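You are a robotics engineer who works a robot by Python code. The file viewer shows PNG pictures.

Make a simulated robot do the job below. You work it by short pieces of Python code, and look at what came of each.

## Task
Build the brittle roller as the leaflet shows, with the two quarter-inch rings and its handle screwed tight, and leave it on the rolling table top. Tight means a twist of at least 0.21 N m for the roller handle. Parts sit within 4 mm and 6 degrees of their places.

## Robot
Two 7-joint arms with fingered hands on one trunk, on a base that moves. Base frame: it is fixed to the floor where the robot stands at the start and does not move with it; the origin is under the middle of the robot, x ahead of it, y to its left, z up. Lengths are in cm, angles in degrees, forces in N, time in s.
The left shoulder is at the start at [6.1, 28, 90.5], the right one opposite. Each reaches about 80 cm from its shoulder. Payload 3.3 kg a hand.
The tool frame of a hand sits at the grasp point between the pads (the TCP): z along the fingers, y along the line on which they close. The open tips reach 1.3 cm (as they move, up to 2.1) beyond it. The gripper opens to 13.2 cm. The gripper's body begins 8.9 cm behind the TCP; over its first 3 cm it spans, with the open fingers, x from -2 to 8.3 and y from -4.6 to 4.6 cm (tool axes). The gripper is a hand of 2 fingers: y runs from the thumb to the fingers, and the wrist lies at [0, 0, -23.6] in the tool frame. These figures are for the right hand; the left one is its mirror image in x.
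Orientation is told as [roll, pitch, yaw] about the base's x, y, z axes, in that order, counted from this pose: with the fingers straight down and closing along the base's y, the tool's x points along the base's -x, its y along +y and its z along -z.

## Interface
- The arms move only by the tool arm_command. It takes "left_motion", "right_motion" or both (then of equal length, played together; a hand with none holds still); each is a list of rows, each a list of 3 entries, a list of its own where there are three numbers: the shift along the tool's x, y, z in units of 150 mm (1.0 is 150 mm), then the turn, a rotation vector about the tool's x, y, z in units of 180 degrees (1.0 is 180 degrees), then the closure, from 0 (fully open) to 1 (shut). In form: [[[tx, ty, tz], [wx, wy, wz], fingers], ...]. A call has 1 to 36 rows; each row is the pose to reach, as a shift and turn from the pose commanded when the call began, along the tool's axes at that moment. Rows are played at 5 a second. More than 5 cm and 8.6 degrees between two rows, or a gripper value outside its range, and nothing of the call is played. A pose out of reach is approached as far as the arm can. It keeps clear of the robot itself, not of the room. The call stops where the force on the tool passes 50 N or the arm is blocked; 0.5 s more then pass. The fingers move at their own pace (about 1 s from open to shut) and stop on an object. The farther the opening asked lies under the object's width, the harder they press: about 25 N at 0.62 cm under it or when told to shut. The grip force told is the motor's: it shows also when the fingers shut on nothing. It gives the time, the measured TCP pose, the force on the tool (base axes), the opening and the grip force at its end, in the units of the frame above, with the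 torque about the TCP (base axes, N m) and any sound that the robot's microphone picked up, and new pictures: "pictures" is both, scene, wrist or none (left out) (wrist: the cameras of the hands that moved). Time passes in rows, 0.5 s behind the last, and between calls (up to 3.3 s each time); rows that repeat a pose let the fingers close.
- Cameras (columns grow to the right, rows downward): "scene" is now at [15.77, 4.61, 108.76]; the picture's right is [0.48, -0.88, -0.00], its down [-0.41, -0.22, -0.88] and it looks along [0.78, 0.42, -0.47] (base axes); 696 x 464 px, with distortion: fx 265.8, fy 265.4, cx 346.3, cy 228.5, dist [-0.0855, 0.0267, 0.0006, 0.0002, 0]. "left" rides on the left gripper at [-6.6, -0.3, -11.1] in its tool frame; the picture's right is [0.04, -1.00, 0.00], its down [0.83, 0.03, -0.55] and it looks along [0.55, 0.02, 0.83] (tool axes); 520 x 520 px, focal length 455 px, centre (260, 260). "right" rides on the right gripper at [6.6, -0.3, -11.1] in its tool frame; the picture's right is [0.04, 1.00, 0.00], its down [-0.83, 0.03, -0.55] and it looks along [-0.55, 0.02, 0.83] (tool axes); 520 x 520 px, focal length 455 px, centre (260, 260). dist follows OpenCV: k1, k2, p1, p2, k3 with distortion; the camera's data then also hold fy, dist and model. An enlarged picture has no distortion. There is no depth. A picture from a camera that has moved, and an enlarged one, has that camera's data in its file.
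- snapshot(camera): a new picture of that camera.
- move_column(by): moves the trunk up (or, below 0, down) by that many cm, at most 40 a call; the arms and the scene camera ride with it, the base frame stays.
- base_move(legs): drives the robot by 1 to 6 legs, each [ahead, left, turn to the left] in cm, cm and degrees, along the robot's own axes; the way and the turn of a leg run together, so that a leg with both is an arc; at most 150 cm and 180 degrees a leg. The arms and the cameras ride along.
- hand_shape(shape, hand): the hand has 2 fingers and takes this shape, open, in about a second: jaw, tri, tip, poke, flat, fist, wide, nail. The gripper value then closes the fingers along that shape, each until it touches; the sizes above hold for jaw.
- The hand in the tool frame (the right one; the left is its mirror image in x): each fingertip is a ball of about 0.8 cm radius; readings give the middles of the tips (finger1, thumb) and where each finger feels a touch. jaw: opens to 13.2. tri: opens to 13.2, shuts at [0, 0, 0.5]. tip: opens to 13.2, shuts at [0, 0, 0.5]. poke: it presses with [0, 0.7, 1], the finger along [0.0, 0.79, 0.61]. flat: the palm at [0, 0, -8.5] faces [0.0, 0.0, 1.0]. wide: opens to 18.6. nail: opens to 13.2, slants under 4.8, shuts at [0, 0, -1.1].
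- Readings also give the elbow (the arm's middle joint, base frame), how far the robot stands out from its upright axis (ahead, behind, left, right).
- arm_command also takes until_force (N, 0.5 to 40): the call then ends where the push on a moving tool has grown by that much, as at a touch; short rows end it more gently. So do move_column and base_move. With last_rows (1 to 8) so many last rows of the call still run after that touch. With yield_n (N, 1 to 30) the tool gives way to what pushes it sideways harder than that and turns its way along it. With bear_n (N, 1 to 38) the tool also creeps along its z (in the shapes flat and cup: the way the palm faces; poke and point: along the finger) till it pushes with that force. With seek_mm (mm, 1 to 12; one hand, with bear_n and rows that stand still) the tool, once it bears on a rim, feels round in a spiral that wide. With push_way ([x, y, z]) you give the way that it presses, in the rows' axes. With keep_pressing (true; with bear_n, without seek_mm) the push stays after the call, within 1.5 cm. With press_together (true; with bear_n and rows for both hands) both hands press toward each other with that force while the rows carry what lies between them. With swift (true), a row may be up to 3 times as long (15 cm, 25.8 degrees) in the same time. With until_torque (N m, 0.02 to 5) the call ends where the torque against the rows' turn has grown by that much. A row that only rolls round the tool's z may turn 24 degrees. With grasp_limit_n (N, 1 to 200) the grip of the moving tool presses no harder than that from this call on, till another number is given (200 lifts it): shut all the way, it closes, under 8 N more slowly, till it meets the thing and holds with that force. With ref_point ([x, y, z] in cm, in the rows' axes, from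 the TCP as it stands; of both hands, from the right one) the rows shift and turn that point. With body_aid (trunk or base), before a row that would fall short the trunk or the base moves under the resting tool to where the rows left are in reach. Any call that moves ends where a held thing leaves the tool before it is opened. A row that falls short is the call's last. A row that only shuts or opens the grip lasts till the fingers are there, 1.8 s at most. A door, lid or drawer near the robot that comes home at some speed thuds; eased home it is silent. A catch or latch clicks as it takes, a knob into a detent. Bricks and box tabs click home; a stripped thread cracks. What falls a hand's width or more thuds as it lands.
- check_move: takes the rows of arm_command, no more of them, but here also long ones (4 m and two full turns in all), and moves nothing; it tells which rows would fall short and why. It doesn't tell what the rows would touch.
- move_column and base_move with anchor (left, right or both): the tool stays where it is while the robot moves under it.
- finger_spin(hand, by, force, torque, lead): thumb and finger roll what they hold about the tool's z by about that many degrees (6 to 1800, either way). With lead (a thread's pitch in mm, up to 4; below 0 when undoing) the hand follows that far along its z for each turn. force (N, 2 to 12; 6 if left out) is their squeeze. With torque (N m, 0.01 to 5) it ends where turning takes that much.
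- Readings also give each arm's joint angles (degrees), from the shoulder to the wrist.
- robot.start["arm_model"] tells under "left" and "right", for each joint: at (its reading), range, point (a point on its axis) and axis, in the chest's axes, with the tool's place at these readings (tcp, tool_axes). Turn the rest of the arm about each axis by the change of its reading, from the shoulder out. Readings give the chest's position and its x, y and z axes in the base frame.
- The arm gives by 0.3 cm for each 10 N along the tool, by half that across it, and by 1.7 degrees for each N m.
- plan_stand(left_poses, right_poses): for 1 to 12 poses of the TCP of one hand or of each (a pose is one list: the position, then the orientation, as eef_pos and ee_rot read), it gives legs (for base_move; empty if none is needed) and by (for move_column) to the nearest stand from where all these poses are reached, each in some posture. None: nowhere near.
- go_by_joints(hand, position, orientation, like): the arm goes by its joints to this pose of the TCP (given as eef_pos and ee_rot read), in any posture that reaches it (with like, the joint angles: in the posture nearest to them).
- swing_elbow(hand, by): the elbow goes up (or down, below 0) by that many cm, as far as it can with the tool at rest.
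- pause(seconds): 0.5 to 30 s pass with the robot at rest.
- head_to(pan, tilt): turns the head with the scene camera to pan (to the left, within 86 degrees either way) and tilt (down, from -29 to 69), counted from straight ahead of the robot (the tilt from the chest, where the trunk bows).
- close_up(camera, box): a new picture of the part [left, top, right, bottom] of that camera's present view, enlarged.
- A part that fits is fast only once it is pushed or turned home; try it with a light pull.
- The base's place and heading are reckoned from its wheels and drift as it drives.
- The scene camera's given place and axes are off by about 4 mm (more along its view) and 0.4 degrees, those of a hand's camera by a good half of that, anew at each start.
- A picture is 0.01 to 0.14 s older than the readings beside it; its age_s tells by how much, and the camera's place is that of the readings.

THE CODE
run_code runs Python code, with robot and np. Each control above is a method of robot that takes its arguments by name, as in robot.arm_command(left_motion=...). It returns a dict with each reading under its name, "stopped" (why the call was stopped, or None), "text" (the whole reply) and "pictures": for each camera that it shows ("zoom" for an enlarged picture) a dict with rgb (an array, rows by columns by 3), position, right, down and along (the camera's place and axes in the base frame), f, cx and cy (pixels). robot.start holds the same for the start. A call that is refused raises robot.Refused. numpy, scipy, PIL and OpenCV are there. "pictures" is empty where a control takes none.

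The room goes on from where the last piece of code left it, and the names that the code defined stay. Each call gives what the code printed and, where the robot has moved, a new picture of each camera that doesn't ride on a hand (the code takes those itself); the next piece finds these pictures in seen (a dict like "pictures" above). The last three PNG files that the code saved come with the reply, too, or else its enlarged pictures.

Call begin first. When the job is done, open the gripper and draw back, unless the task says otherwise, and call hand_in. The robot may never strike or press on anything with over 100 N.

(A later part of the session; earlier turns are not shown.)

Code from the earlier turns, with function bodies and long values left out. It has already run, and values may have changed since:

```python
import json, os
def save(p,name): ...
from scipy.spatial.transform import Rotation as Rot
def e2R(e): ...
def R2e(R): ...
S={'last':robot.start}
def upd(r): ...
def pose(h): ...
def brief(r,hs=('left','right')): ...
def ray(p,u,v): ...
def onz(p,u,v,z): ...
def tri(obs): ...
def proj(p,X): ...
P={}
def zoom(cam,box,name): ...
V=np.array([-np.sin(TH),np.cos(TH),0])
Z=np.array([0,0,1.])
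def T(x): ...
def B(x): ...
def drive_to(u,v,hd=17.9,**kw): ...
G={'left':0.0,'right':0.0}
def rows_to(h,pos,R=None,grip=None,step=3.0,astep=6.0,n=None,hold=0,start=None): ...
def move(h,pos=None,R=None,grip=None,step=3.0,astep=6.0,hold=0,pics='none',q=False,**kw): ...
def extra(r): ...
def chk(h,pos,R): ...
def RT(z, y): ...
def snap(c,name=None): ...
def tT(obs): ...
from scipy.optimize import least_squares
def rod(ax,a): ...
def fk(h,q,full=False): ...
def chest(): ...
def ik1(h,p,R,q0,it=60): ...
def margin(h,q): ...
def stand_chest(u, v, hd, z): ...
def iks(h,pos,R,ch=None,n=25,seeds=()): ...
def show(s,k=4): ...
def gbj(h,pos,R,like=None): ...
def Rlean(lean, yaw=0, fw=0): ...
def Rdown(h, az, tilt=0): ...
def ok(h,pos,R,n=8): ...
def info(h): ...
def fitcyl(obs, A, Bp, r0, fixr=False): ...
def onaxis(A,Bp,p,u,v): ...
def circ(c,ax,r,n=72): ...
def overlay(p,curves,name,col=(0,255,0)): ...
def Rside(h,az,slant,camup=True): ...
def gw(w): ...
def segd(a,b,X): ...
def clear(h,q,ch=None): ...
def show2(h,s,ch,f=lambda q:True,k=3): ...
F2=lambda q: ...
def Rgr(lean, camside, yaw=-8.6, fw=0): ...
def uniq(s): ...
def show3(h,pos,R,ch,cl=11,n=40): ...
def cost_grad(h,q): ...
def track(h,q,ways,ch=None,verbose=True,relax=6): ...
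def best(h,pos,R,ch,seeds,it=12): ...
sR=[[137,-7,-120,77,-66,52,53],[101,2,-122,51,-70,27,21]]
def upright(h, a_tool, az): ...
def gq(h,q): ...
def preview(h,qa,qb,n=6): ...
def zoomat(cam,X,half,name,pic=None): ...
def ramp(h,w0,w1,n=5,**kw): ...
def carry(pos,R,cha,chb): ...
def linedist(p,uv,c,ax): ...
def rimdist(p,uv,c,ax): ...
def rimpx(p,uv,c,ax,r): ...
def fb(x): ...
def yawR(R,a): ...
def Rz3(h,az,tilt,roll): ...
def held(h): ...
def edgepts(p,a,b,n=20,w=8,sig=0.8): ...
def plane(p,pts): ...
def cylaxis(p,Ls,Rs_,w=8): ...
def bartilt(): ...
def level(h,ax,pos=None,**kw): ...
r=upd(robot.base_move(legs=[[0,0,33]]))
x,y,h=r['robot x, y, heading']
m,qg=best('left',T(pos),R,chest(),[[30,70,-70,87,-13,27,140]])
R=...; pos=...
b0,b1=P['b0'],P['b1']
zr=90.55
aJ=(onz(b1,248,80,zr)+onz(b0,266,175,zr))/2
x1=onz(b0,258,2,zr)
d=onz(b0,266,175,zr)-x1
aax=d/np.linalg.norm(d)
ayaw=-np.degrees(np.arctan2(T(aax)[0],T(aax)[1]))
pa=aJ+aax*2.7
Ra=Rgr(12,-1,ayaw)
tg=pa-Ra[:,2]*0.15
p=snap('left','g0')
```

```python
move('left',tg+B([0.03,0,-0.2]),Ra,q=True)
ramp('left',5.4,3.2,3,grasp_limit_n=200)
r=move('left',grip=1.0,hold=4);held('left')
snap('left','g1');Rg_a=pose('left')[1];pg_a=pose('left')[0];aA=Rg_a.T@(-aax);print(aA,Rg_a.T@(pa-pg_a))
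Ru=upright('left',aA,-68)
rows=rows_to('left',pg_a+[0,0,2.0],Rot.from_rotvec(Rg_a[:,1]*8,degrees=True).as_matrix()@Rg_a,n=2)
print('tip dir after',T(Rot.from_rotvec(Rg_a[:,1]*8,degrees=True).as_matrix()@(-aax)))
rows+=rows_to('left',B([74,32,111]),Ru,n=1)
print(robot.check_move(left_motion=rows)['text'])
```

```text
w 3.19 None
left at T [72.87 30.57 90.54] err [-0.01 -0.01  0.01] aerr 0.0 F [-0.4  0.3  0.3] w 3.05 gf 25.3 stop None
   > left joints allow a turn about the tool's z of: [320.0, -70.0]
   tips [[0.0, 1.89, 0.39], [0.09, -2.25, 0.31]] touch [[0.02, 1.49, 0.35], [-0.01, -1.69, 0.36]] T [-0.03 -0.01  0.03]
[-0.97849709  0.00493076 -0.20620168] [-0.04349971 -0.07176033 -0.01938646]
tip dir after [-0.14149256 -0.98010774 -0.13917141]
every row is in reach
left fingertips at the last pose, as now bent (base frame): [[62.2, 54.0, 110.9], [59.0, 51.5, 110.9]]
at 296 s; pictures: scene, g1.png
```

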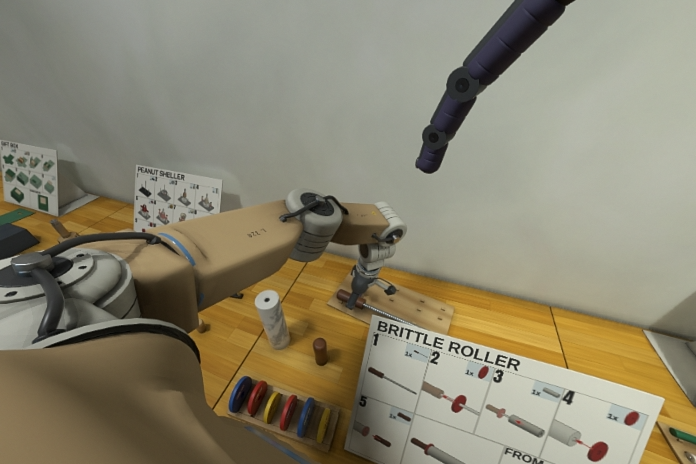

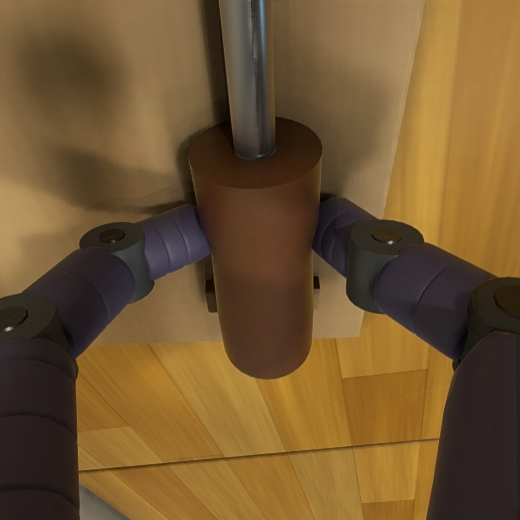

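```python
from scipy.spatial.transform import Slerp
def path_rows(h,ways,grip=None):
    p0,Rc=pose(h);g=G[h] if grip is None else grip;rows=[];pp,Rp=p0,Rc
    for pos,R,n in ways:
        w=Rot.from_matrix(Rp.T@R).as_rotvec()
        for i in range(1,n+1):
            p=pp+(pos-pp)*i/n;Ri=Rp@Rot.from_rotvec(w*i/n).as_matrix()
            rows.append([list(map(float,Rc.T@(p-p0)/15)),list(map(float,Rot.from_matrix(Rc.T@Ri).as_rotvec(degrees=True)/180)),float(g)])
        pp,Rp=pos,R
    return rows
Ry=lambda R,a: R@Rot.from_euler('y',a,degrees=True).as_matrix()
rows=path_rows('left',[(pg_a+[0,0,1.0],Ry(Rg_a,-2),1),(pg_a+[0,0,4],Ry(Rg_a,-12),2),(B([74,32,111]),Ry(Ru,-3),15)])
t=robot.check_move(left_motion=rows)['text'];print(t)
if t.startswith('every'):
    r=upd(robot.arm_command(left_motion=rows,pictures='none'));brief(r,['left']);extra(r);held('left');info('left')
    snap('left','g2');zoomat('scene',pose('left')[0]+[0,0,8],75,'z1')
```

```text
every row is in reach
left fingertips at the last pose, as now bent (base frame): [[62.2, 54.0, 110.9], [59.0, 51.5, 110.9]]
t 300.3 stopped None
  left [60.55, 53.05, 110.97] [1.2, -81.0, -51.2] F [0.7, 0.3, -1.7] T [0.03, -0.01, -0.01] w 3.01 gf 24.5
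   > left joints allow a turn about the tool's z of: [350.0, -20.0]
   tips [[0.0, 1.89, 0.39], [-0.01, -2.19, 0.35]] touch [[0.0, 1.52, 0.51], [-0.08, -1.66, 0.42]] T [ 0.03 -0.02 -0.01]
   q [30.4, 73.4, -66.1, 84.2, 13.8, 40.3, 156.8] elbow [ 43.9  62.4 129.4] chest z 138.11
at 300 s; pictures: scene, g2.png, z1.png
```

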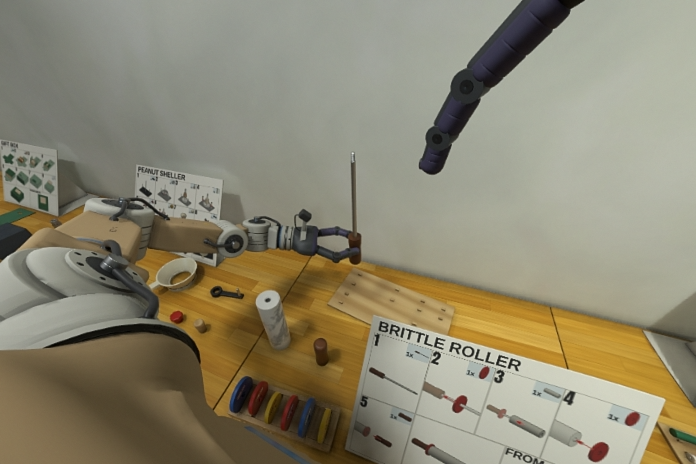

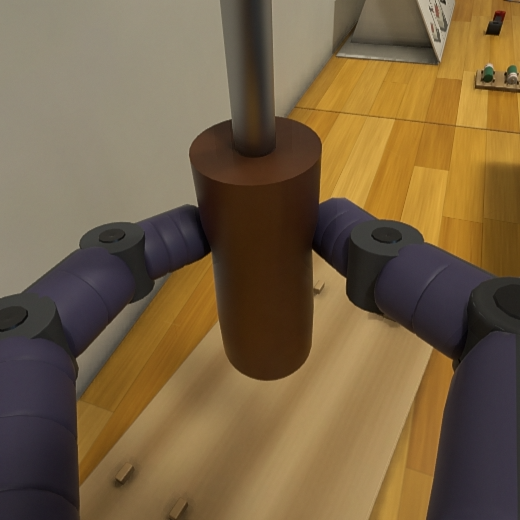

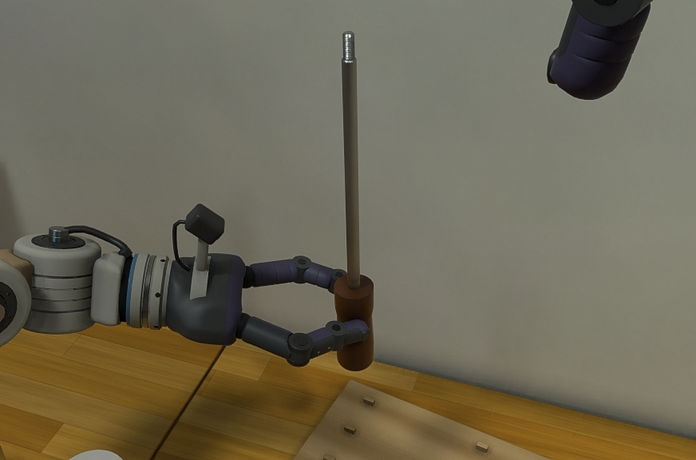

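```python
move('left',B([73,33,112]),Ry(Ru,-1),q=True)
r=upd(robot.move_column(by=4));extra(r);print(T(pose('left')[0]),r['chest position'])
r=drive_to(2.5,14,hd=17.9+24);extra(r);x,y,h=r['robot x, y, heading'];print(T([x,y,0]),h-17.9,T(pose('left')[0]),r['stands out'])
r=upd(robot.head_to(pan=5,tilt=52))
snap('left');held('left')
```

```text
[ 73.09152454  33.00233387 115.89      ] [12.74, 18.31, 142.26]
[ 2.65555335 13.9805342   0.        ] 23.9 [ 29.36599548  66.74499839 116.02      ] [49.0, 30.7, 61.9, 34.2]
   tips [[0.0, 1.89, 0.39], [0.0, -2.22, 0.3]] touch [[0.0, 1.47, 0.36], [0.01, -1.71, 0.28]] T [ 0.01 -0.03 -0.04]
at 307 s; pictures: scene, left.png
```

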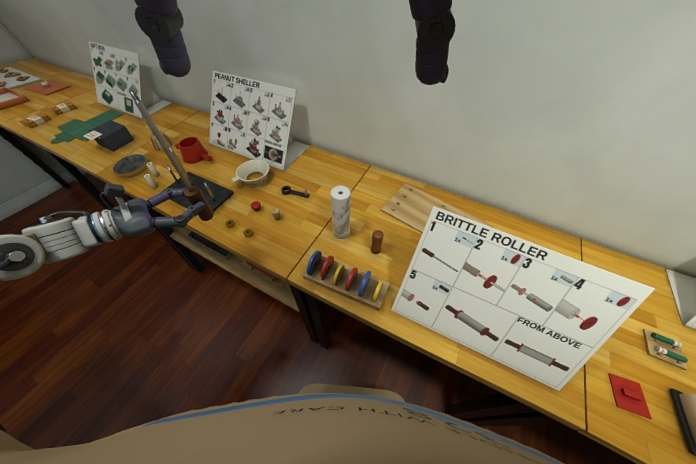

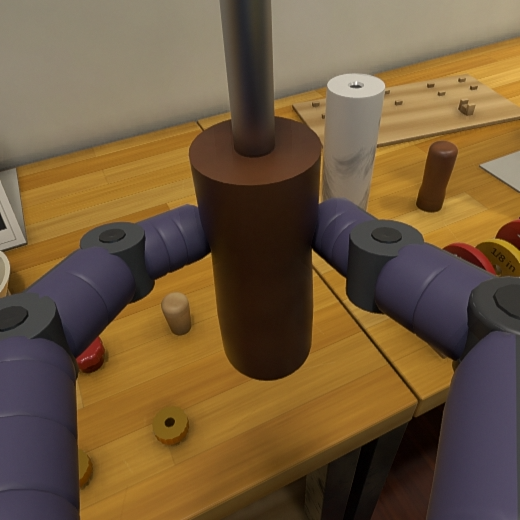

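```python
r=drive_to(2.3,34,hd=17.9+24);extra(r)
Rv=upright('left',aA,-35)
if ok('left',B([36,68,113]),Rv): move('left',B([36,68,113]),Rv,step=2.5,astep=4);info('left')
r=drive_to(2.3,53,hd=17.9+24);extra(r);x,y,h=r['robot x, y, heading'];print(T([x,y,0]),h-17.9,T(pose('left')[0]),r['stands out'])
Rv=upright('left',aA,-55)
if ok('left',B([43,60,104]),Rv): move('left',B([43,60,104]),Rv,step=2.5,astep=4);info('left')
r=upd(robot.head_to(pan=-15,tilt=50))
snap('left');held('left')
```

```text
left at T [ 36.08  67.97 113.19] err [ 0.08 -0.03  0.19] aerr 0.2 F [-0.2  0.3 -1. ] w 3.03 gf 25.1 stop None
   > left joints allow a turn about the tool's z of: [320.0, -40.0]
   q [18.3, 53.3, -39.4, 101.7, -20.6, 16.3, 134.5] elbow [ -8.8  83.7 124.6] chest z 142.05
[ 2.46044067 53.16736529  0.        ] 23.700000000000003 [ 35.77255646  87.45855135 113.09      ] [48.3, 31.0, 58.3, 34.2]
left at T [ 43.12  59.67 103.84] err [ 0.12 -0.33 -0.16] aerr 0.3 F [ 0.1 -0.1 -1.4] w 3.02 gf 24.8 stop None
   > left joints allow a turn about the tool's z of: [350.0, -90.0]
   q [33.7, 10.5, -61.9, 66.0, -26.5, 15.6, 114.0] elbow [  7.5  89.2 118.7] chest z 142.22
   tips [[0.0, 1.89, 0.39], [0.02, -2.17, 0.42]] touch [[-0.06, 1.48, 0.33], [-0.04, -1.75, 0.33]] T [-0.02 -0.04 -0.04]
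at 318 s; pictures: scene, left.png
```

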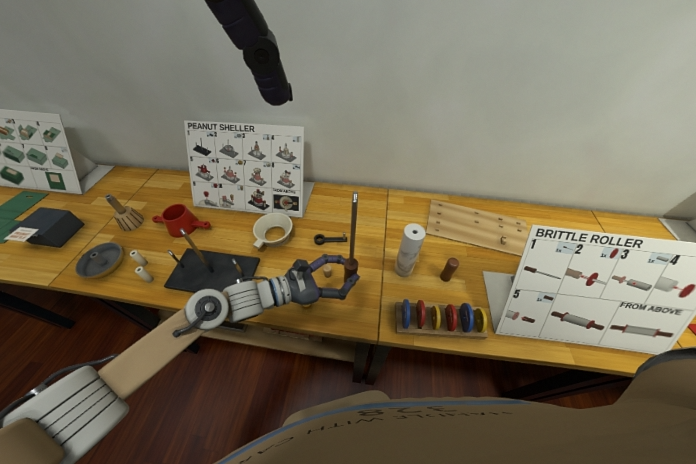

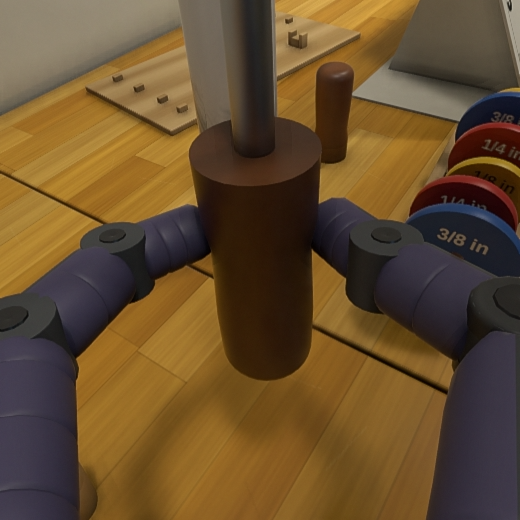

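```python
s=seen['scene'];P['s3']=s
zoom('scene',[270,215,500,365],'z1')
for n,uv,z in [('seam',(379,343),88),('knob',(327,273),88.5),('nut',(306,304),89),('barrel',(404,270),88),('handle',(446,276),88),('rackFL',(396,332),89),('rackFR',(486,338),89),('plate',(260,258),88.5),('plate2',(248,299),88.5)]:
    print(n,T(onz(s,*uv,z)).round(1))
s1=P['s2']
for n,uv in dict(knob=(156,303),red=(127,303),nut1=(129,340),nut2=(101,340)).items(): print(n,T(onz(s1,*uv,89)).round(1))
```

```text
seam [32.2 49.9 88. ]
knob [50.  66.7 88.5]
nut [39.3 70.4 89. ]
barrel [54.7 44.  88. ]
handle [54.5 31.4 88. ]
rackFL [35.3 45.9 89. ]
rackFR [36.8 22.8 89. ]
plate [52.  88.4 88.5]
plate2 [38.3 86.9 88.5]
knob [50.1 67.7 89. ]
red [49.9 76.5 89. ]
nut1 [39.9 71.3 89. ]
nut2 [39.7 79.1 89. ]
at 318 s; pictures: z1.png
```

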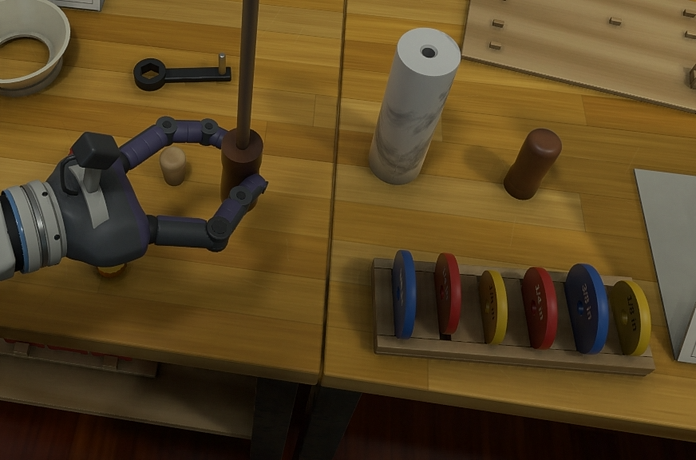

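```python
A=np.array([42.5,57.5]);ch=chest()
def RgrR(lean,camside,yaw=0,fw=0):
    # right hand: camera (+x) and wrist lean toward camside*v
    R=RT([0,-camside*np.sin(np.radians(lean)),-np.cos(np.radians(lean))],[camside,0,0])
    return Rot.from_rotvec(Z*yaw,degrees=True).as_matrix()@Rot.from_rotvec(-V*fw,degrees=True).as_matrix()@R
print(T(RgrR(0,1)[:,0]))
for cs in (1,-1):
    print('ring pick cam',cs);show3('right',[40,40,92],RgrR(15,cs),ch)
for az in (10,40,70,100):
  for z in (120,99):
    print('side',az,z);show3('right',[*A,z],Rside('right',az,18),ch,cl=0)
```

```text
[4.33262001e-18 1.00000000e+00 0.00000000e+00]
ring pick cam 1
   m6 [   4.    9.  -20.   98.   -3. -109.   46.] elbow [ 21.  27. 114.] 19.0
   m2 [  78.   18. -128.   92.  -64.  -10. -170.] elbow [ 43.  33. 135.] 19.0
   m1 [   5.   -5.    6.   93.  -58. -114.   75.] elbow [ 19.  33. 114.] 19.0
ring pick cam -1
   m37 [  57.   55. -100.  107.  -43.  -22.  -27.] elbow [ 39.  14. 131.] 16.3
   m37 [  60.   54. -104.  107.  -41.  -21.  -26.] elbow [ 39.  15. 132.] 16.4
   m3 [ 85. -14. 144. 106.  51. -24.  23.] elbow [ 39.  45. 137.] 17.2
   m3 [   0.    4.   -9.  101.   81. -107.  134.] elbow [ 19.  28. 113.] 17.3
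   m0 [ -4. -16.  22. 109.   8. -99. 172.] elbow [ 13.  35. 114.] 17.2
side 10 120
   m0 [-12. -23. -58. 126.  76. -11.  36.] elbow [  6.  39. 117.] 38.6
side 10 99
   m12 [-11. -11. -48.  81.  61.   0.  90.] elbow [  9.  34. 114.] 36.4
   m6 [  56.   -1. -135.   88.   -4. -109. -125.] elbow [ 35.  40. 124.] 28.2
side 40 120
   m1 [-27. -21. -18. 143.   1. -51.  62.] elbow [  2.  35. 117.] 36.6
side 40 99
   m45 [ -6.  22. -57.  99.  39. -12. 104.] elbow [ 17.  20. 114.] 30.1
   m2 [-26. -21.   7. 100. -24.  -8.  67.] elbow [  2.  34. 116.] 30.4
   m0 [  59.   -2. -143.   91.  -84. -109.  -50.] elbow [ 36.  40. 125.] 28.5
   m0 [  61.   -3. -147.   93.  -75. -106.  -55.] elbow [ 36.  41. 126.] 29.2
side 70 120
   m7 [  1.  21.   4. 137. -65. -28. 147.] elbow [ 23.  20. 115.] 24.2
   m7 [ 14.  55. -37. 137. -17. -28. 148.] elbow [ 30.  10. 125.] 23.8
   m0 [  92.   53. -147.  137.   42.  -28.  149.] elbow [ 41.  15. 141.] 24.0
side 70 99
   m48 [  9.  42. -61.  96.   9.   3. 123.] elbow [ 27.  14. 119.] 18.6
   m33 [-11.  10.   0.  93. -46.  -5.  91.] elbow [ 15.  23. 114.] 17.9
side 100 120
   m28 [ 33.  55. -38. 113. -43.  16. 144.] elbow [ 35.  12. 128.] 18.9
   m18 [ 70.  64. -95. 114. -10.  20. 154.] elbow [ 38.  11. 137.] 19.5
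side 100 99
   m56 [ 31.  41. -65.  73. -26.  34. 116.] elbow [ 34.  18. 122.] 11.3
at 318 s; pictures: none, as the robot has not moved
```

```python
move('left',B([*A,96.5]),Rv,step=2,until_force=5);info('left')
r=move('left',B([*A,93]),Rv,step=0.3,until_force=4);held('left')
r=upd(robot.pause(seconds=0.5));print(r.get('left_mean force'),T(pose('left')[0]))
snap('left')
pos,R=B([38,33,112]),RgrR(0,-1,0,10)
m,qg=best('right',T(pos),R,chest(),[[57,55,-100,107,-43,-22,-27]]);print(m,qg.round(0))
preview('right',S['last']['right_joint angles'],qg,7)
```

```text
left at T [42.59 57.38 96.36] err [ 0.09 -0.12 -0.14] aerr 0.3 F [ 0.4 -0.  -1.9] w 3.02 gf 24.9 stop None
   > left joints allow a turn about the tool's z of: [170.0, -60.0]
   q [34.3, -2.7, -68.4, 34.5, -21.7, 33.8, 105.9] elbow [ 10.2  82.9 118.7] chest z 142.2
left at T [42.56 57.55 94.95] err [0.06 0.05 1.95] aerr 0.3 F [ 0.  -0.9 -0.7] w 3.02 gf 25.4 stop None
   > left hand out of reach, approached as far as the arm can: row 6 (row 6: the arm would meet the robot's body; short by 0.3 cm and 0.0 degrees)
   > left joints allow a turn about the tool's z of: [80.0, 0.0]
   tips [[0.0, 1.89, 0.39], [0.02, -2.17, 0.42]] touch [[0.08, 1.58, 0.42], [0.03, -1.72, 0.45]] T [ 0.02 -0.01  0.  ]
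[-0.09, 0.35, -1.69] [42.56031012 57.52325445 94.96      ]
Traceback (most recent call last):
  File "code79", line 7, in <module>
    m,qg=best('right',T(pos),R,chest(),[[57,55,-100,107,-43,-22,-27]]);print(m,qg.round(0))
                                                                               ^^^^^^^^
AttributeError: 'NoneType' object has no attribute 'round'
at 324 s; pictures: scene, left.png
```

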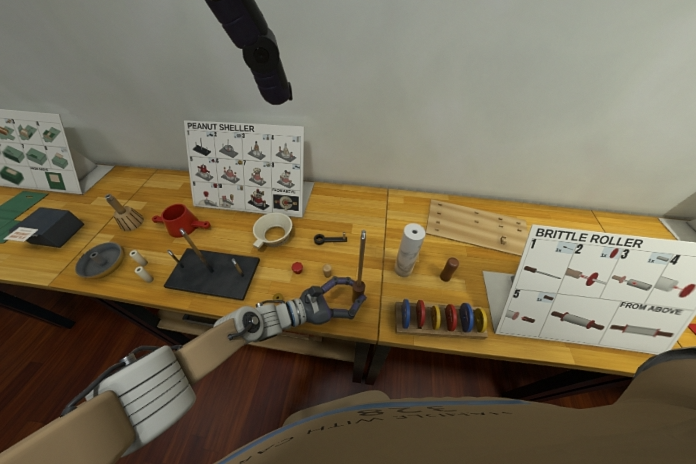

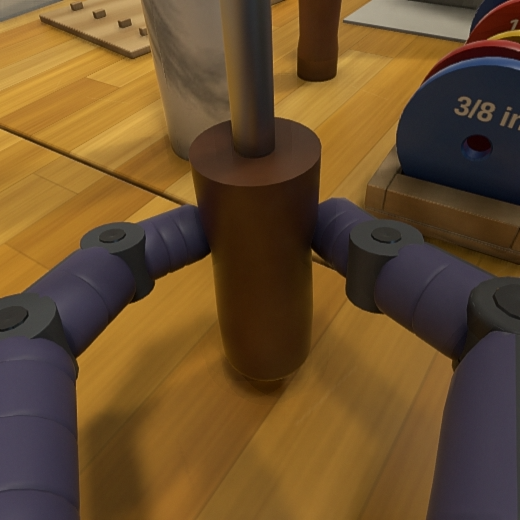

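```python
sL=[[30,10,-65,60,-20,20,110]]
for sv,hd,zc in ((53,24,138),(53,18,139),(55,16,139),(55,16,141),(57,14,140),(55,20,139)):
    ch=stand_chest(2.5,sv,hd,zc)
    ml=[best('left',[*A,94],Rside('left',az,12),ch,sL) for az in (-55,-45)]
    mr=[best('right',pos,Rdown('right',30),ch,sR)[0] for pos in ([*A,136],[*A,123],[*A,112],[54.7,44,102],[54.7,44,112],[54.5,31.4,94.5])]
    ms=[best('right',[*A,z],Rside('right',95,0,False),ch,[[33,55,-38,113,-43,16,-36]])[0] for z in (120,112)]
    print(sv,hd,zc,'L',[(round(m),q[[1,3]].round(0)) for m,q in ml if q is not None],'R',np.round(mr),np.round(ms))
```

```text
53 24 138 L [(26, array([ 3., 47.])), (28, array([ 5., 59.]))] R [14. 23. 24. 21. 17. 24.] [27. 40.]
53 18 139 L [(32, array([ 9., 54.])), (32, array([ 9., 64.]))] R [12. 21. 22. 21. 18. 25.] [36. 49.]
55 16 139 L [(32, array([ 9., 56.])), (31, array([ 8., 65.]))] R [13. 22. 23. 21. 18. 25.] [37. 51.]
55 16 141 L [(28, array([ 5., 47.])), (29, array([ 6., 57.]))] R [16. 23. 23. 22. 19. 26.] [40. 55.]
57 14 140 L [(30, array([ 7., 54.])), (29, array([ 6., 61.]))] R [16. 24. 23. 21. 18. 26.] [41. 53.]
55 20 139 L [(27, array([ 4., 50.])), (28, array([ 5., 60.]))] R [16. 23. 24. 21. 18. 25.] [32. 46.]
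at 324 s; pictures: none, as the robot has not moved
```

```python
Rv=upright('left',aA,-50)
move('left',B([*A,100]),Rv,step=2,astep=3);info('left')
r=drive_to(2.5,55.5,hd=17.9+16,anchor='left');extra(r);x,y,h=r['robot x, y, heading'];print(T([x,y,0]),h-17.9,T(pose('left')[0]))
r=upd(robot.move_column(by=-2.3));extra(r);print(T(pose('left')[0]),r['chest position'])
move('left',B([*A,95.3]),Rv,step=1.5,until_force=5);info('left')
r=move('left',B([*A,93]),Rv,step=0.25,until_force=4);held('left');info('left')
r=upd(robot.pause(seconds=0.5));print(r.get('left_mean force'),T(pose('left')[0]))
snap('left')
for pos,R in ((B([38,33,106]),RgrR(10,-1,0,10)),(B([38,36,110]),RgrR(25,-1,0,10))):
    m,qg=best('right',T(pos),R,chest(),[[57,55,-100,107,-43,-22,-27],[100,55,-110,107,-60,10,-27]]);print(m,qg)
```

```text
left at T [ 42.51  57.58 100.06] err [0.01 0.08 0.06] aerr 0.3 F [-0.7  0.5 -1.4] w 3.02 gf 25.3 stop None
   > left joints allow a turn about the tool's z of: [350.0, -100.0]
   q [26.6, 5.2, -59.4, 60.3, -21.7, 14.9, 106.3] elbow [  5.5  85.8 116.9] chest z 142.15
[ 2.20477432 55.82456959  0.        ] 16.0 [ 42.49281277  57.63963361 100.11      ]
[42.51887753 57.55765417 97.86      ] [-14.77, 53.89, 139.78]
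left at T [42.41 57.59 95.17] err [-0.09  0.09 -0.13] aerr 0.4 F [-0.2  0.7 -2.2] w 3.02 gf 25.3 stop None
   > left joints allow a turn about the tool's z of: [340.0, -70.0]
   q [14.4, 0.4, -35.6, 58.4, -32.4, 9.7, 86.2] elbow [  6.   84.  112.2] chest z 139.78
left at T [42.43 57.31 93.88] err [-0.07 -0.19  0.88] aerr 0.1 F [ 0.   0.1 -1.2] w 3.02 gf 25.1 stop stopped in row 9 (left hand): the force on the tool changed by as much as was asked; the commanded pose now lies on the row's line, as far along as the tool got
   > left joints allow a turn about the tool's z of: [350.0, -70.0]
   > stopped in row 9 (left hand): the force on the tool changed by as much as was asked; the commanded pose now lies on the row's line, as far along as the tool got
   tips [[0.0, 1.89, 0.39], [0.02, -2.17, 0.42]] touch [[-0.05, 1.52, 0.37], [-0.05, -1.68, 0.33]] T [ 0.01 -0.03  0.03]
   q [16.7, -0.9, -36.8, 51.2, -32.4, 14.0, 84.5] elbow [  7.1  83.9 112.6] chest z 139.77
[0.0, 0.07, -0.04] [42.41349054 57.32897627 93.88      ]
3.827161522068053 [ 100.60502702   66.34510543 -116.78572365  140.17283848  -64.69787008
  -19.48213824   -6.09647973]
2.9308035988794074 [  96.76359563   80.04995377 -105.61127479  141.0691964   -56.59060079
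   -8.70032666  -19.25782608]
at 334 s; pictures: scene, left.png
```

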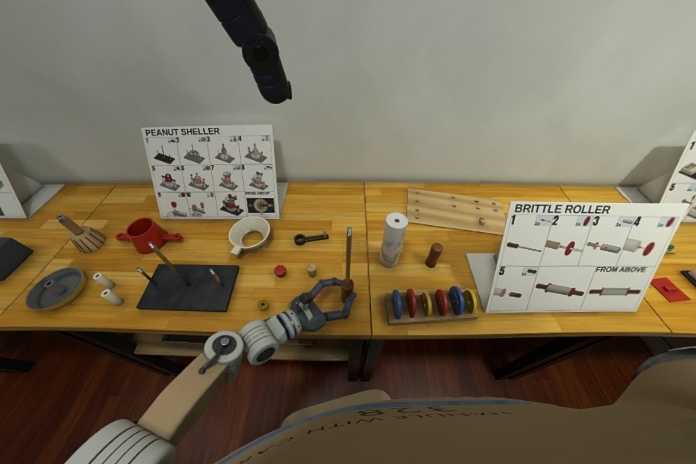

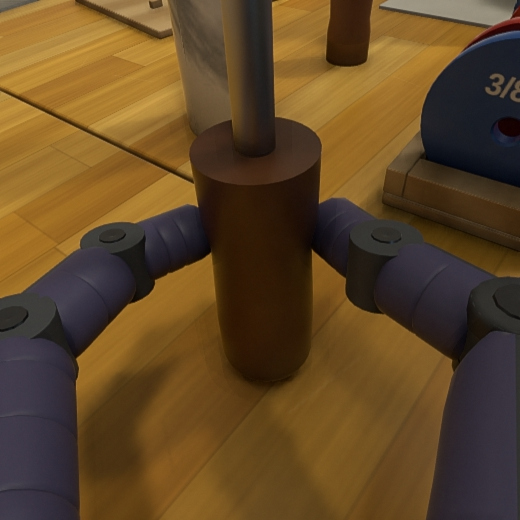

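```python
pos,R=B([42,40,116]),RgrR(55,-1,0,0)
m,qg=best('right',T(pos),R,chest(),[[57,55,-100,107,-43,-22,-27],[100,55,-110,107,-60,10,-27]]);print(m,qg.round(0))
preview('right',S['last']['right_joint angles'],qg,7)
track('right',qg,[(B([41,36,104]),RgrR(15,-1)),(B([39.5,39,99]),RgrR(0,-1)),(B([39.5,39,92]),RgrR(0,-1))]);
```

```text
24.776529243986218 [ 69.  85. -81. 119. -36.  27. -32.]
  tcp [ 24.  68. 149.] wrist [ 22.  67. 173.] elbow [ 20.  44. 164.]
  tcp [ 25.  67. 150.] wrist [ 36.  61. 170.] elbow [ 29.  38. 162.]
  tcp [ 30.  66. 150.] wrist [ 46.  55. 162.] elbow [ 36.  31. 157.]
  tcp [ 37.  64. 147.] wrist [ 52.  46. 152.] elbow [ 39.  23. 149.]
  tcp [ 43.  59. 139.] wrist [ 53.  37. 142.] elbow [ 37.  15. 143.]
  tcp [ 45.  51. 128.] wrist [ 49.  29. 134.] elbow [ 32.   8. 138.]
  tcp [ 42.  40. 116.] wrist [ 42.  21. 130.] elbow [ 25.   3. 138.]
   [ 41.  36. 104.] m18 err0.0 cl 16.1 [ 83.  63. -97. 120. -66.  -5. -19.] elbow [ 34.  10. 137.]
   [40. 39. 99.] m18 err0.0 cl 17.0 [  90.   37. -118.  114.  -64.  -11.    1.] elbow [ 40.  21. 139.]
   [40. 39. 92.] m22 err0.0 cl 18.1 [  78.   35. -118.  103.  -58.  -17.   -8.] elbow [ 39.  22. 133.]
at 334 s; pictures: none, as the robot has not moved
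```

```python
pos,R=B([44,38,123]),RgrR(60,-1,0,0)
m,qg=best('right',T(pos),R,chest(),[qg]);print(m,qg.round(0))
gbj('right',pos,R,like=qg)
snap('right','r0')
pos,R=B([41,37,106]),RgrR(20,-1)
if ok('right',pos,R): move('right',pos,R,grip=gw(9));info('right');snap('right','r1')
brief(S['last'],['left'])
```

```text
29.284783673456175 [ 72.  88. -72. 115. -41.  39. -29.]
right at T [ 44.13  37.96 122.79] q [77.9, 87.9, -78.8, 114.9, -40.2, 38.9, -29.0] elbow [ 23.6   2.4 139.6] stop None
right at T [ 40.99  36.87 106.01] err [-0.01 -0.13  0.01] aerr 0.2 F [-0.1 -0.1  0.2] w 8.85 gf 0.0 stop None
   > right joints allow a turn about the tool's z of: [190.0, -150.0]
   q [75.0, 66.4, -83.7, 122.7, -67.9, -2.7, -20.5] elbow [ 32.2   8.5 136.4] chest z 139.95
t 339.0 stopped None
  left [22.94, 67.45, 93.77] [1.4, -78.0, -33.6] F [-1.1, 0.5, 0.7] T [0.03, -0.03, 0.0] w 3.02 gf 25.0
at 339 s; pictures: scene, r0.png, r1.png
```

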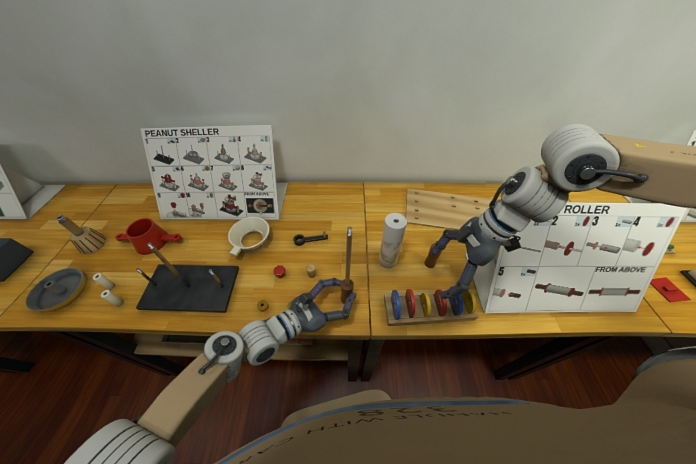

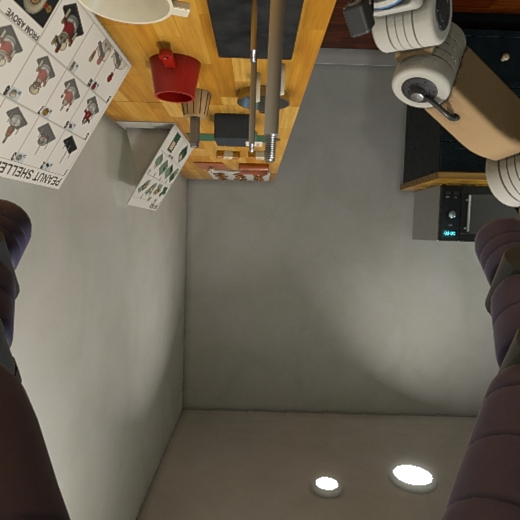

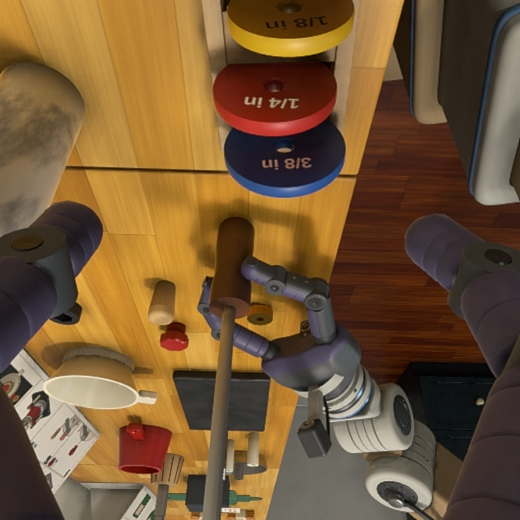

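```python
zoom('right',[200,30,360,190],'r1z')
pos,R=B([40,29,102]),RgrR(12,-1)
if ok('right',pos,R): move('right',pos,R);info('right');snap('right','r2')
pos,R=B([39.5,38,101]),RgrR(-10,-1)
if ok('right',pos,R): move('right',pos,R);info('right');snap('right','r3')
```

```text
right at T [ 40.07  29.19 102.04] err [0.07 0.19 0.04] aerr 0.3 F [-0.3 -0.4 -0.1] w 8.85 gf 0.1 stop None
   > right joints allow a turn about the tool's z of: [200.0, -140.0]
   q [70.4, 73.1, -86.6, 120.1, -68.6, -6.7, -30.0] elbow [ 29.2   6.4 136.2] chest z 139.95
right at T [ 39.43  37.97 101.27] err [-0.07 -0.03  0.27] aerr 0.5 F [-0.9 -0.8 -0.3] w 8.85 gf 0.0 stop None
   > right joints allow a turn about the tool's z of: [160.0, -180.0]
   q [86.0, 30.8, -106.6, 113.1, -84.4, -9.5, 9.2] elbow [ 40.7  24.7 137. ] chest z 139.98
at 342 s; pictures: scene, r1z.png, r2.png, r3.png
```

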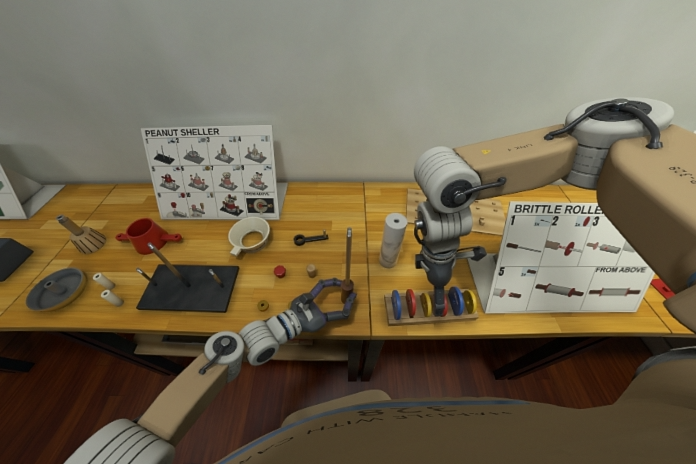

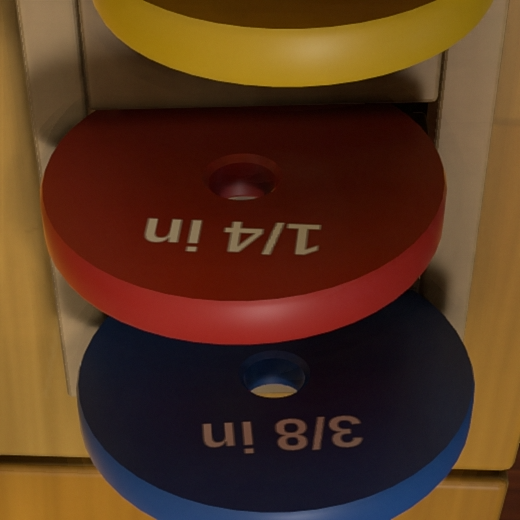

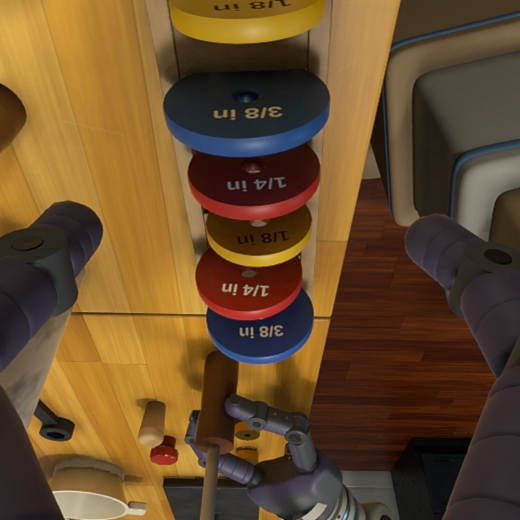

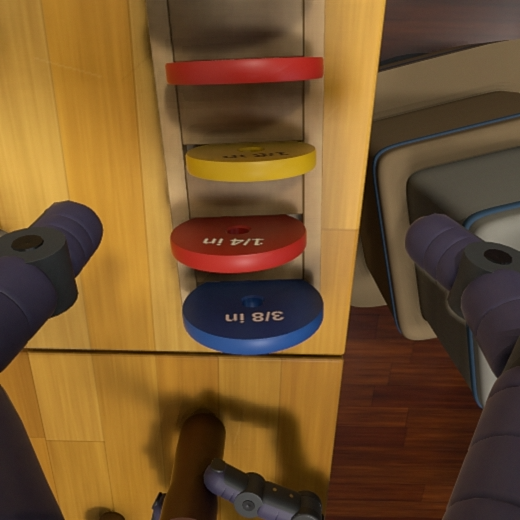

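```python
r1z,r2,r3=P['r1z'],P['r2'],P['r3']
def ringfit(obs,x0,fix=None):
    def un(x):
        c=B(x[:3]);n=B([np.sin(x[3]),np.cos(x[3]),0]);return c,n,(x[4] if fix is None else fix[0]),(x[5] if fix is None else fix[1])
    def f(x):
        c,n,r,t=un(x);o=[]
        for p,d in obs:
            qa=proj(p,circ(c-n*t/2,n,r,361));qb=proj(p,circ(c+n*t/2,n,r,361));q=np.vstack([qa,qb]);k=np.linalg.norm(c-p['position'])/p['f']
            if 'hole' in d: o+=list((proj(p,c-n*t/2)-d['hole'])*k)
            o+=[(q[:,0].min()-d['l'])*k,(q[:,0].max()-d['r'])*k,(qb[:,1].max()-d['far'])*k]
            if 'near' in d: o.append((proj(p,c-n*t/2+Z*r)[1]-d['near'])*k)
        o.append((x[3]-np.radians(-2.5))*3);return o
    s=least_squares(f,x0);print(s.x.round(2),np.degrees(s.x[3]).round(1),np.abs(s.fun).max().round(2));return un(s.x)
R1c,R1n,RR,RTk=ringfit([(r1z,dict(hole=(243,177),l=41,r=446,far=345,near=300)),(r3,dict(hole=(238,230.5),l=170,r=306.5,far=273,near=253.5)),(r2,dict(hole=(249,273),l=195,r=303,far=320))],[40,40,92,0,3.3,0.8])
R2c,R2n,_,_=ringfit([(r3,dict(l=166,r=324,far=83.5,near=58.5)),(r2,dict(hole=(253,168),l=188,r=320,far=220.5,near=205))],[39,32,92,0,3.3,0.8],fix=(RR,RTk))
d=onz(r3,323,10,89.8)-onz(r3,322,280,89.8);print('rack dir',np.degrees(np.arctan2(-T(d)[0],-T(d)[1])))
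overlay(r3,[circ(c+s_*n*RTk/2,n,RR) for c,n in((R1c,R1n),(R2c,R2n)) for s_ in(-1,1)],'o1')
```

```text
[ 4.040e+01  4.110e+01  9.256e+01 -4.000e-02  3.260e+00  7.700e-01] -2.5 0.14
[ 4.028e+01  3.364e+01  9.233e+01 -5.000e-02  3.300e+00  8.000e-01] -2.9 0.12
rack dir -5.060720467092394
at 342 s; pictures: o1.png
```

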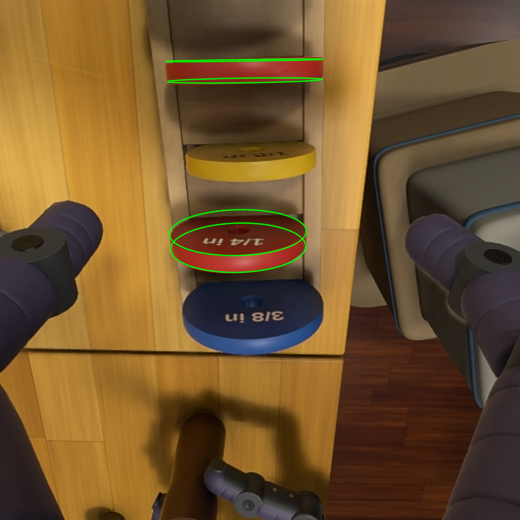

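```python
def tipsw(h):
    pt,Rt=pose(h);return [pt+Rt@np.array(t) for t in S['last'][h+'_fingertips']]
def tipcirc(h,p,r=0.8): return [circ(t,t-p['position'],r) for t in tipsw(h)]
print(S['last']['right_fingertips'])
za=zoom('right',[20,180,130,290],'za');zb=zoom('right',[385,190,495,300],'zb')
overlay(za,tipcirc('right',za),'o1');overlay(zb,tipcirc('right',zb),'o2');os.remove('za.png');os.remove('zb.png')
```

```text
[[-0.08, 5.19, 0.59], [0.02, -5.32, 0.44]]
at 342 s; pictures: o1.png, o2.png
```

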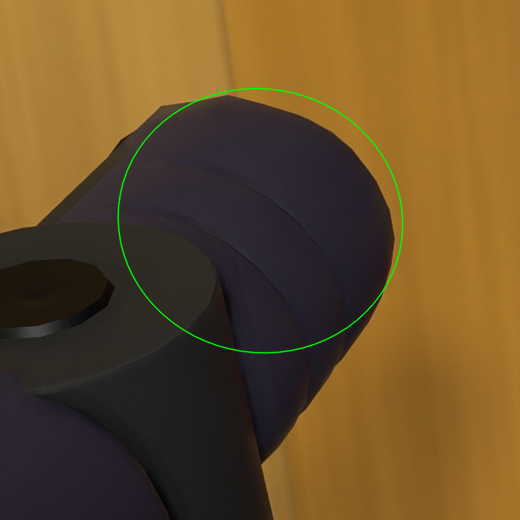

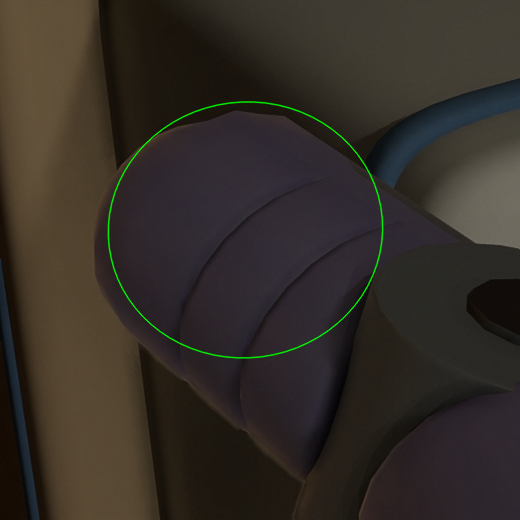

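```python
Rr1=RgrR(0,-1,3.5);tg=R1c+[0,0,0.25]
move('right',tg+[0,0,5],Rr1,grip=gw(8.3),step=2)
snap('right','r4')
move('right',tg+[0,0,1],Rr1,step=1,until_force=4)
move('right',tg,Rr1,step=0.5,until_force=4);info('right')
p=snap('right','r5');overlay(p,[circ(R1c+s_*R1n*RTk/2,R1n,RR) for s_ in(-1,1)]+[[R1c-R1n*RTk/2]]+tipcirc('right',p),'o1')
```

```text
right at T [40.43 41.17 97.69] err [ 0.03  0.07 -0.12] aerr 0.4 F [ 0.3 -0.8  0.1] w 8.12 gf 0.1 stop None
   > right joints allow a turn about the tool's z of: [180.0, -170.0]
right at T [40.24 41.   93.82] err [-0.17 -0.1   0.01] aerr 0.5 F [ 0.4  0.2 -1.3] w 8.12 gf 0.1 stop None
   > right joints allow a turn about the tool's z of: [190.0, -170.0]
right at T [40.43 41.05 92.85] err [ 0.03 -0.05  0.04] aerr 0.1 F [-0.5  0.6 -0.4] w 8.12 gf 0.0 stop None
   > right joints allow a turn about the tool's z of: [190.0, -170.0]
   q [78.2, 31.3, -115.5, 100.6, -60.3, -15.7, -10.2] elbow [ 39.9  24.2 133.7] chest z 140.09
at 347 s; pictures: scene, r4.png, r5.png, o1.png
```

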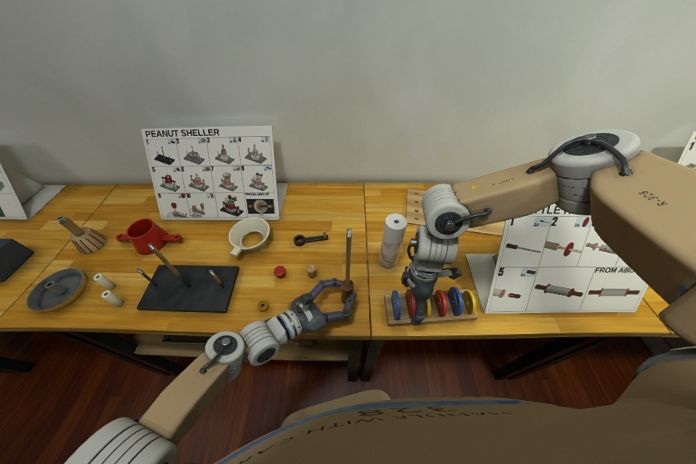

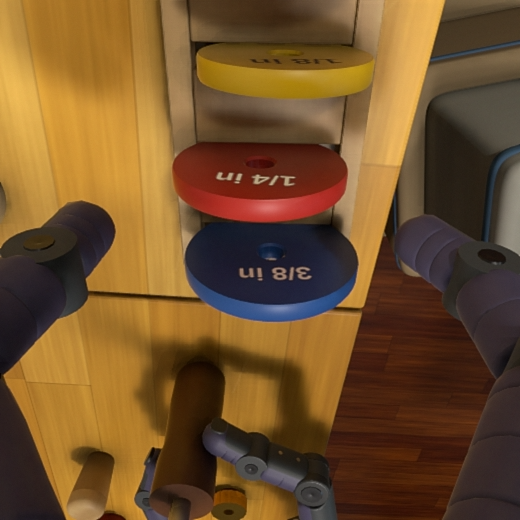

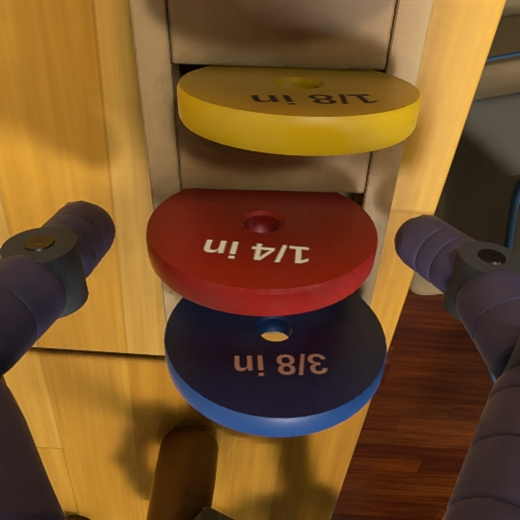

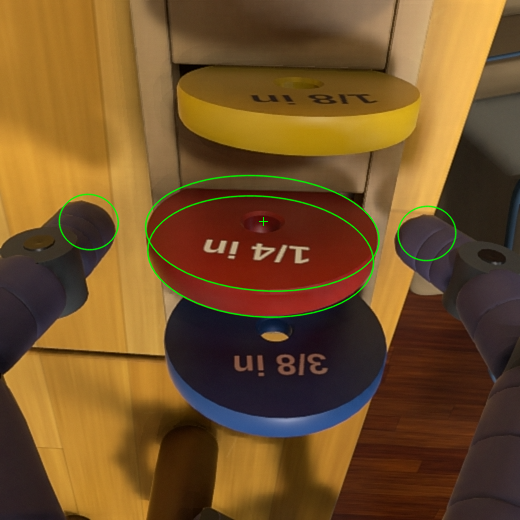

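```python
r=upd(robot.pause(seconds=0.5));print(T(pose('right')[0]),r['right_fingertips'])
MOUNT={}
for h in ('left','right'):
    p=robot.snapshot(camera=h)['pictures'][h];pt,Rt=pose(h)
    MOUNT[h]=(Rt.T@(p['position']-pt),Rt.T@np.stack([p['right'],p['down'],p['along']],1));print(h,MOUNT[h][0].round(2))
    if h=='right': p6=p
def toolpose(h,p):
    Rt=np.stack([p['right'],p['down'],p['along']],1)@MOUNT[h][1].T;return p['position']-Rt@MOUNT[h][0],Rt
print(T(toolpose('right',P['r5'])[0]))
R1c,R1n,_,_=ringfit([(P['r5'],dict(hole=(262,222.5),l=147,r=377.5,far=316,near=289.5)),(P['r4'],dict(hole=(260,163),l=172.5,r=347.5,far=222,near=199)),(r3,dict(hole=(238,230.5),l=170,r=306.5,far=273,near=253.5)),(r2,dict(hole=(249,273),l=195,r=303,far=320))],[40,40,92,0,3.3,0.8],fix=(3.27,0.8))
pt,Rt=pose('right');print('ring in tool',Rt.T@(R1c-pt))
overlay(p6,[circ(R1c+s_*R1n*RTk/2,R1n,RR) for s_ in(-1,1)]+tipcirc('right',p6),'o1')
```

```text
[40.46139038 41.16661861 92.75      ] [[0.0, 4.88, 0.52], [0.0, -5.0, 0.48]]
left [ -6.62  -0.25 -11.2 ]
right [  6.78  -0.27 -11.18]
[40.44506645 41.27181422 92.79545911]
[ 4.039e+01  4.113e+01  9.249e+01 -4.000e-02  3.300e+00  8.000e-01] -2.6 0.18
ring in tool [0.03003546 0.06982501 0.25817422]
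at 347 s; pictures: scene, o1.png
```

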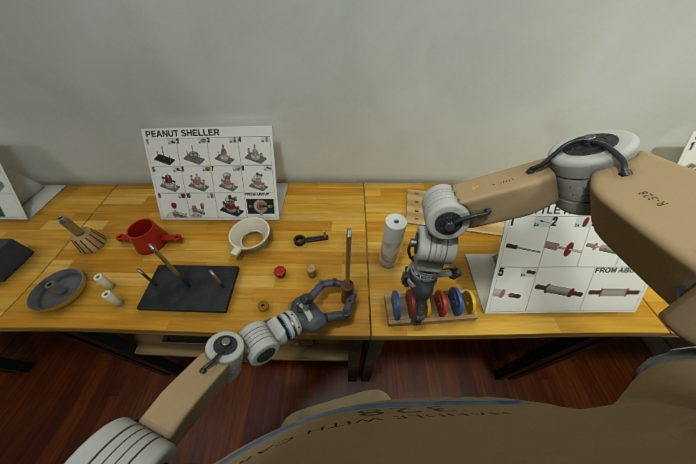

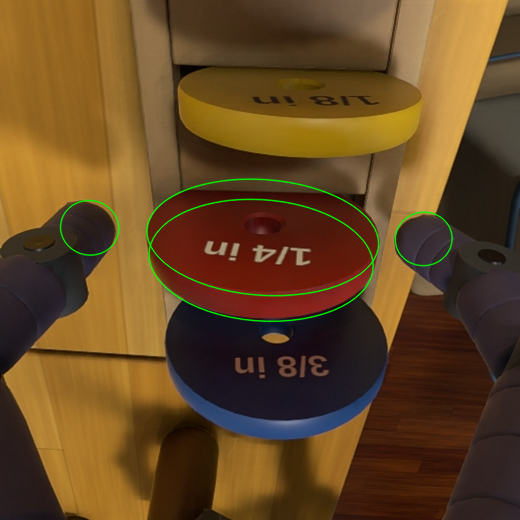

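```python
MOUNT['right']=(np.array([6.6,-0.27,-11.12]),MOUNT['right'][1]);MOUNT['left']=(np.array([-6.6,-0.27,-11.12]),MOUNT['left'][1])
def rel(h,d=(0,0,0),w=(0,0,0),n=1,hold=0,grip=None,q=False,**kw):
    # shift d and turn w (deg), both in table axes, from the commanded pose
    Rt=pose(h)[1];dt=Rt.T@B(d);wt=Rt.T@B(w);g=G[h] if grip is None else grip
    rows=[[list(map(float,dt*i/n/15)),list(map(float,wt*i/n/180)),float(g)] for i in range(1,n+1)];rows+=[rows[-1]]*hold
    r=upd(robot.arm_command(**{h+'_motion':rows},pictures='none',**kw));G[h]=g
    if not q:
        print(h,'at T',T(pose(h)[0]).round(2),'F',T(r[h+'_contact_force']).round(1),'mean',None if h+'_mean force' not in r else T(r[h+'_mean force']).round(1),'T',T(r[h+'_ft_torque']).round(2),'w',r[h+'_grip_width'],'gf',r[h+'_grasp_force'],'stop',r['stopped'])
    return r
rel('right',(-0.15,0,0))
ramp('right',8.2,6.9,3,grasp_limit_n=12)
r=rel('right',grip=1.0,hold=4,grasp_limit_n=12);held('right');snap('right','g1')
r=rel('right',(0,0,3),n=8,until_force=5);held('right');snap('right','g2')
```

```text
right at T [40.31 41.23 92.86] F [ 0.1  0.2 -0.5] mean None T [-0.02 -0.03  0.01] w 8.12 gf 0.0 stop None
w 6.89 None
right at T [40.29 41.22 92.84] F [-1.3  0.3 -0.3] mean [-0.1 -0.1 -0.1] T [ 0.02 -0.03  0.02] w 6.0 gf 12.0 stop None
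   tips [[-0.1, 3.86, 0.45], [0.02, -3.78, 0.57]] touch [[0.02, 3.35, 0.43], [0.01, -3.25, 0.52]] T [ 0.02 -0.03  0.02]
right at T [40.28 41.1  95.85] F [-0.1 -0.4 -0.3] mean None T [0.03 0.   0.  ] w 6.0 gf 11.9 stop None
   tips [[-0.1, 3.86, 0.45], [0.02, -3.78, 0.57]] touch [[0.0, 3.31, 0.53], [0.05, -3.23, 0.45]] T [0.03 0.   0.  ]
at 353 s; pictures: scene, g1.png, g2.png
```

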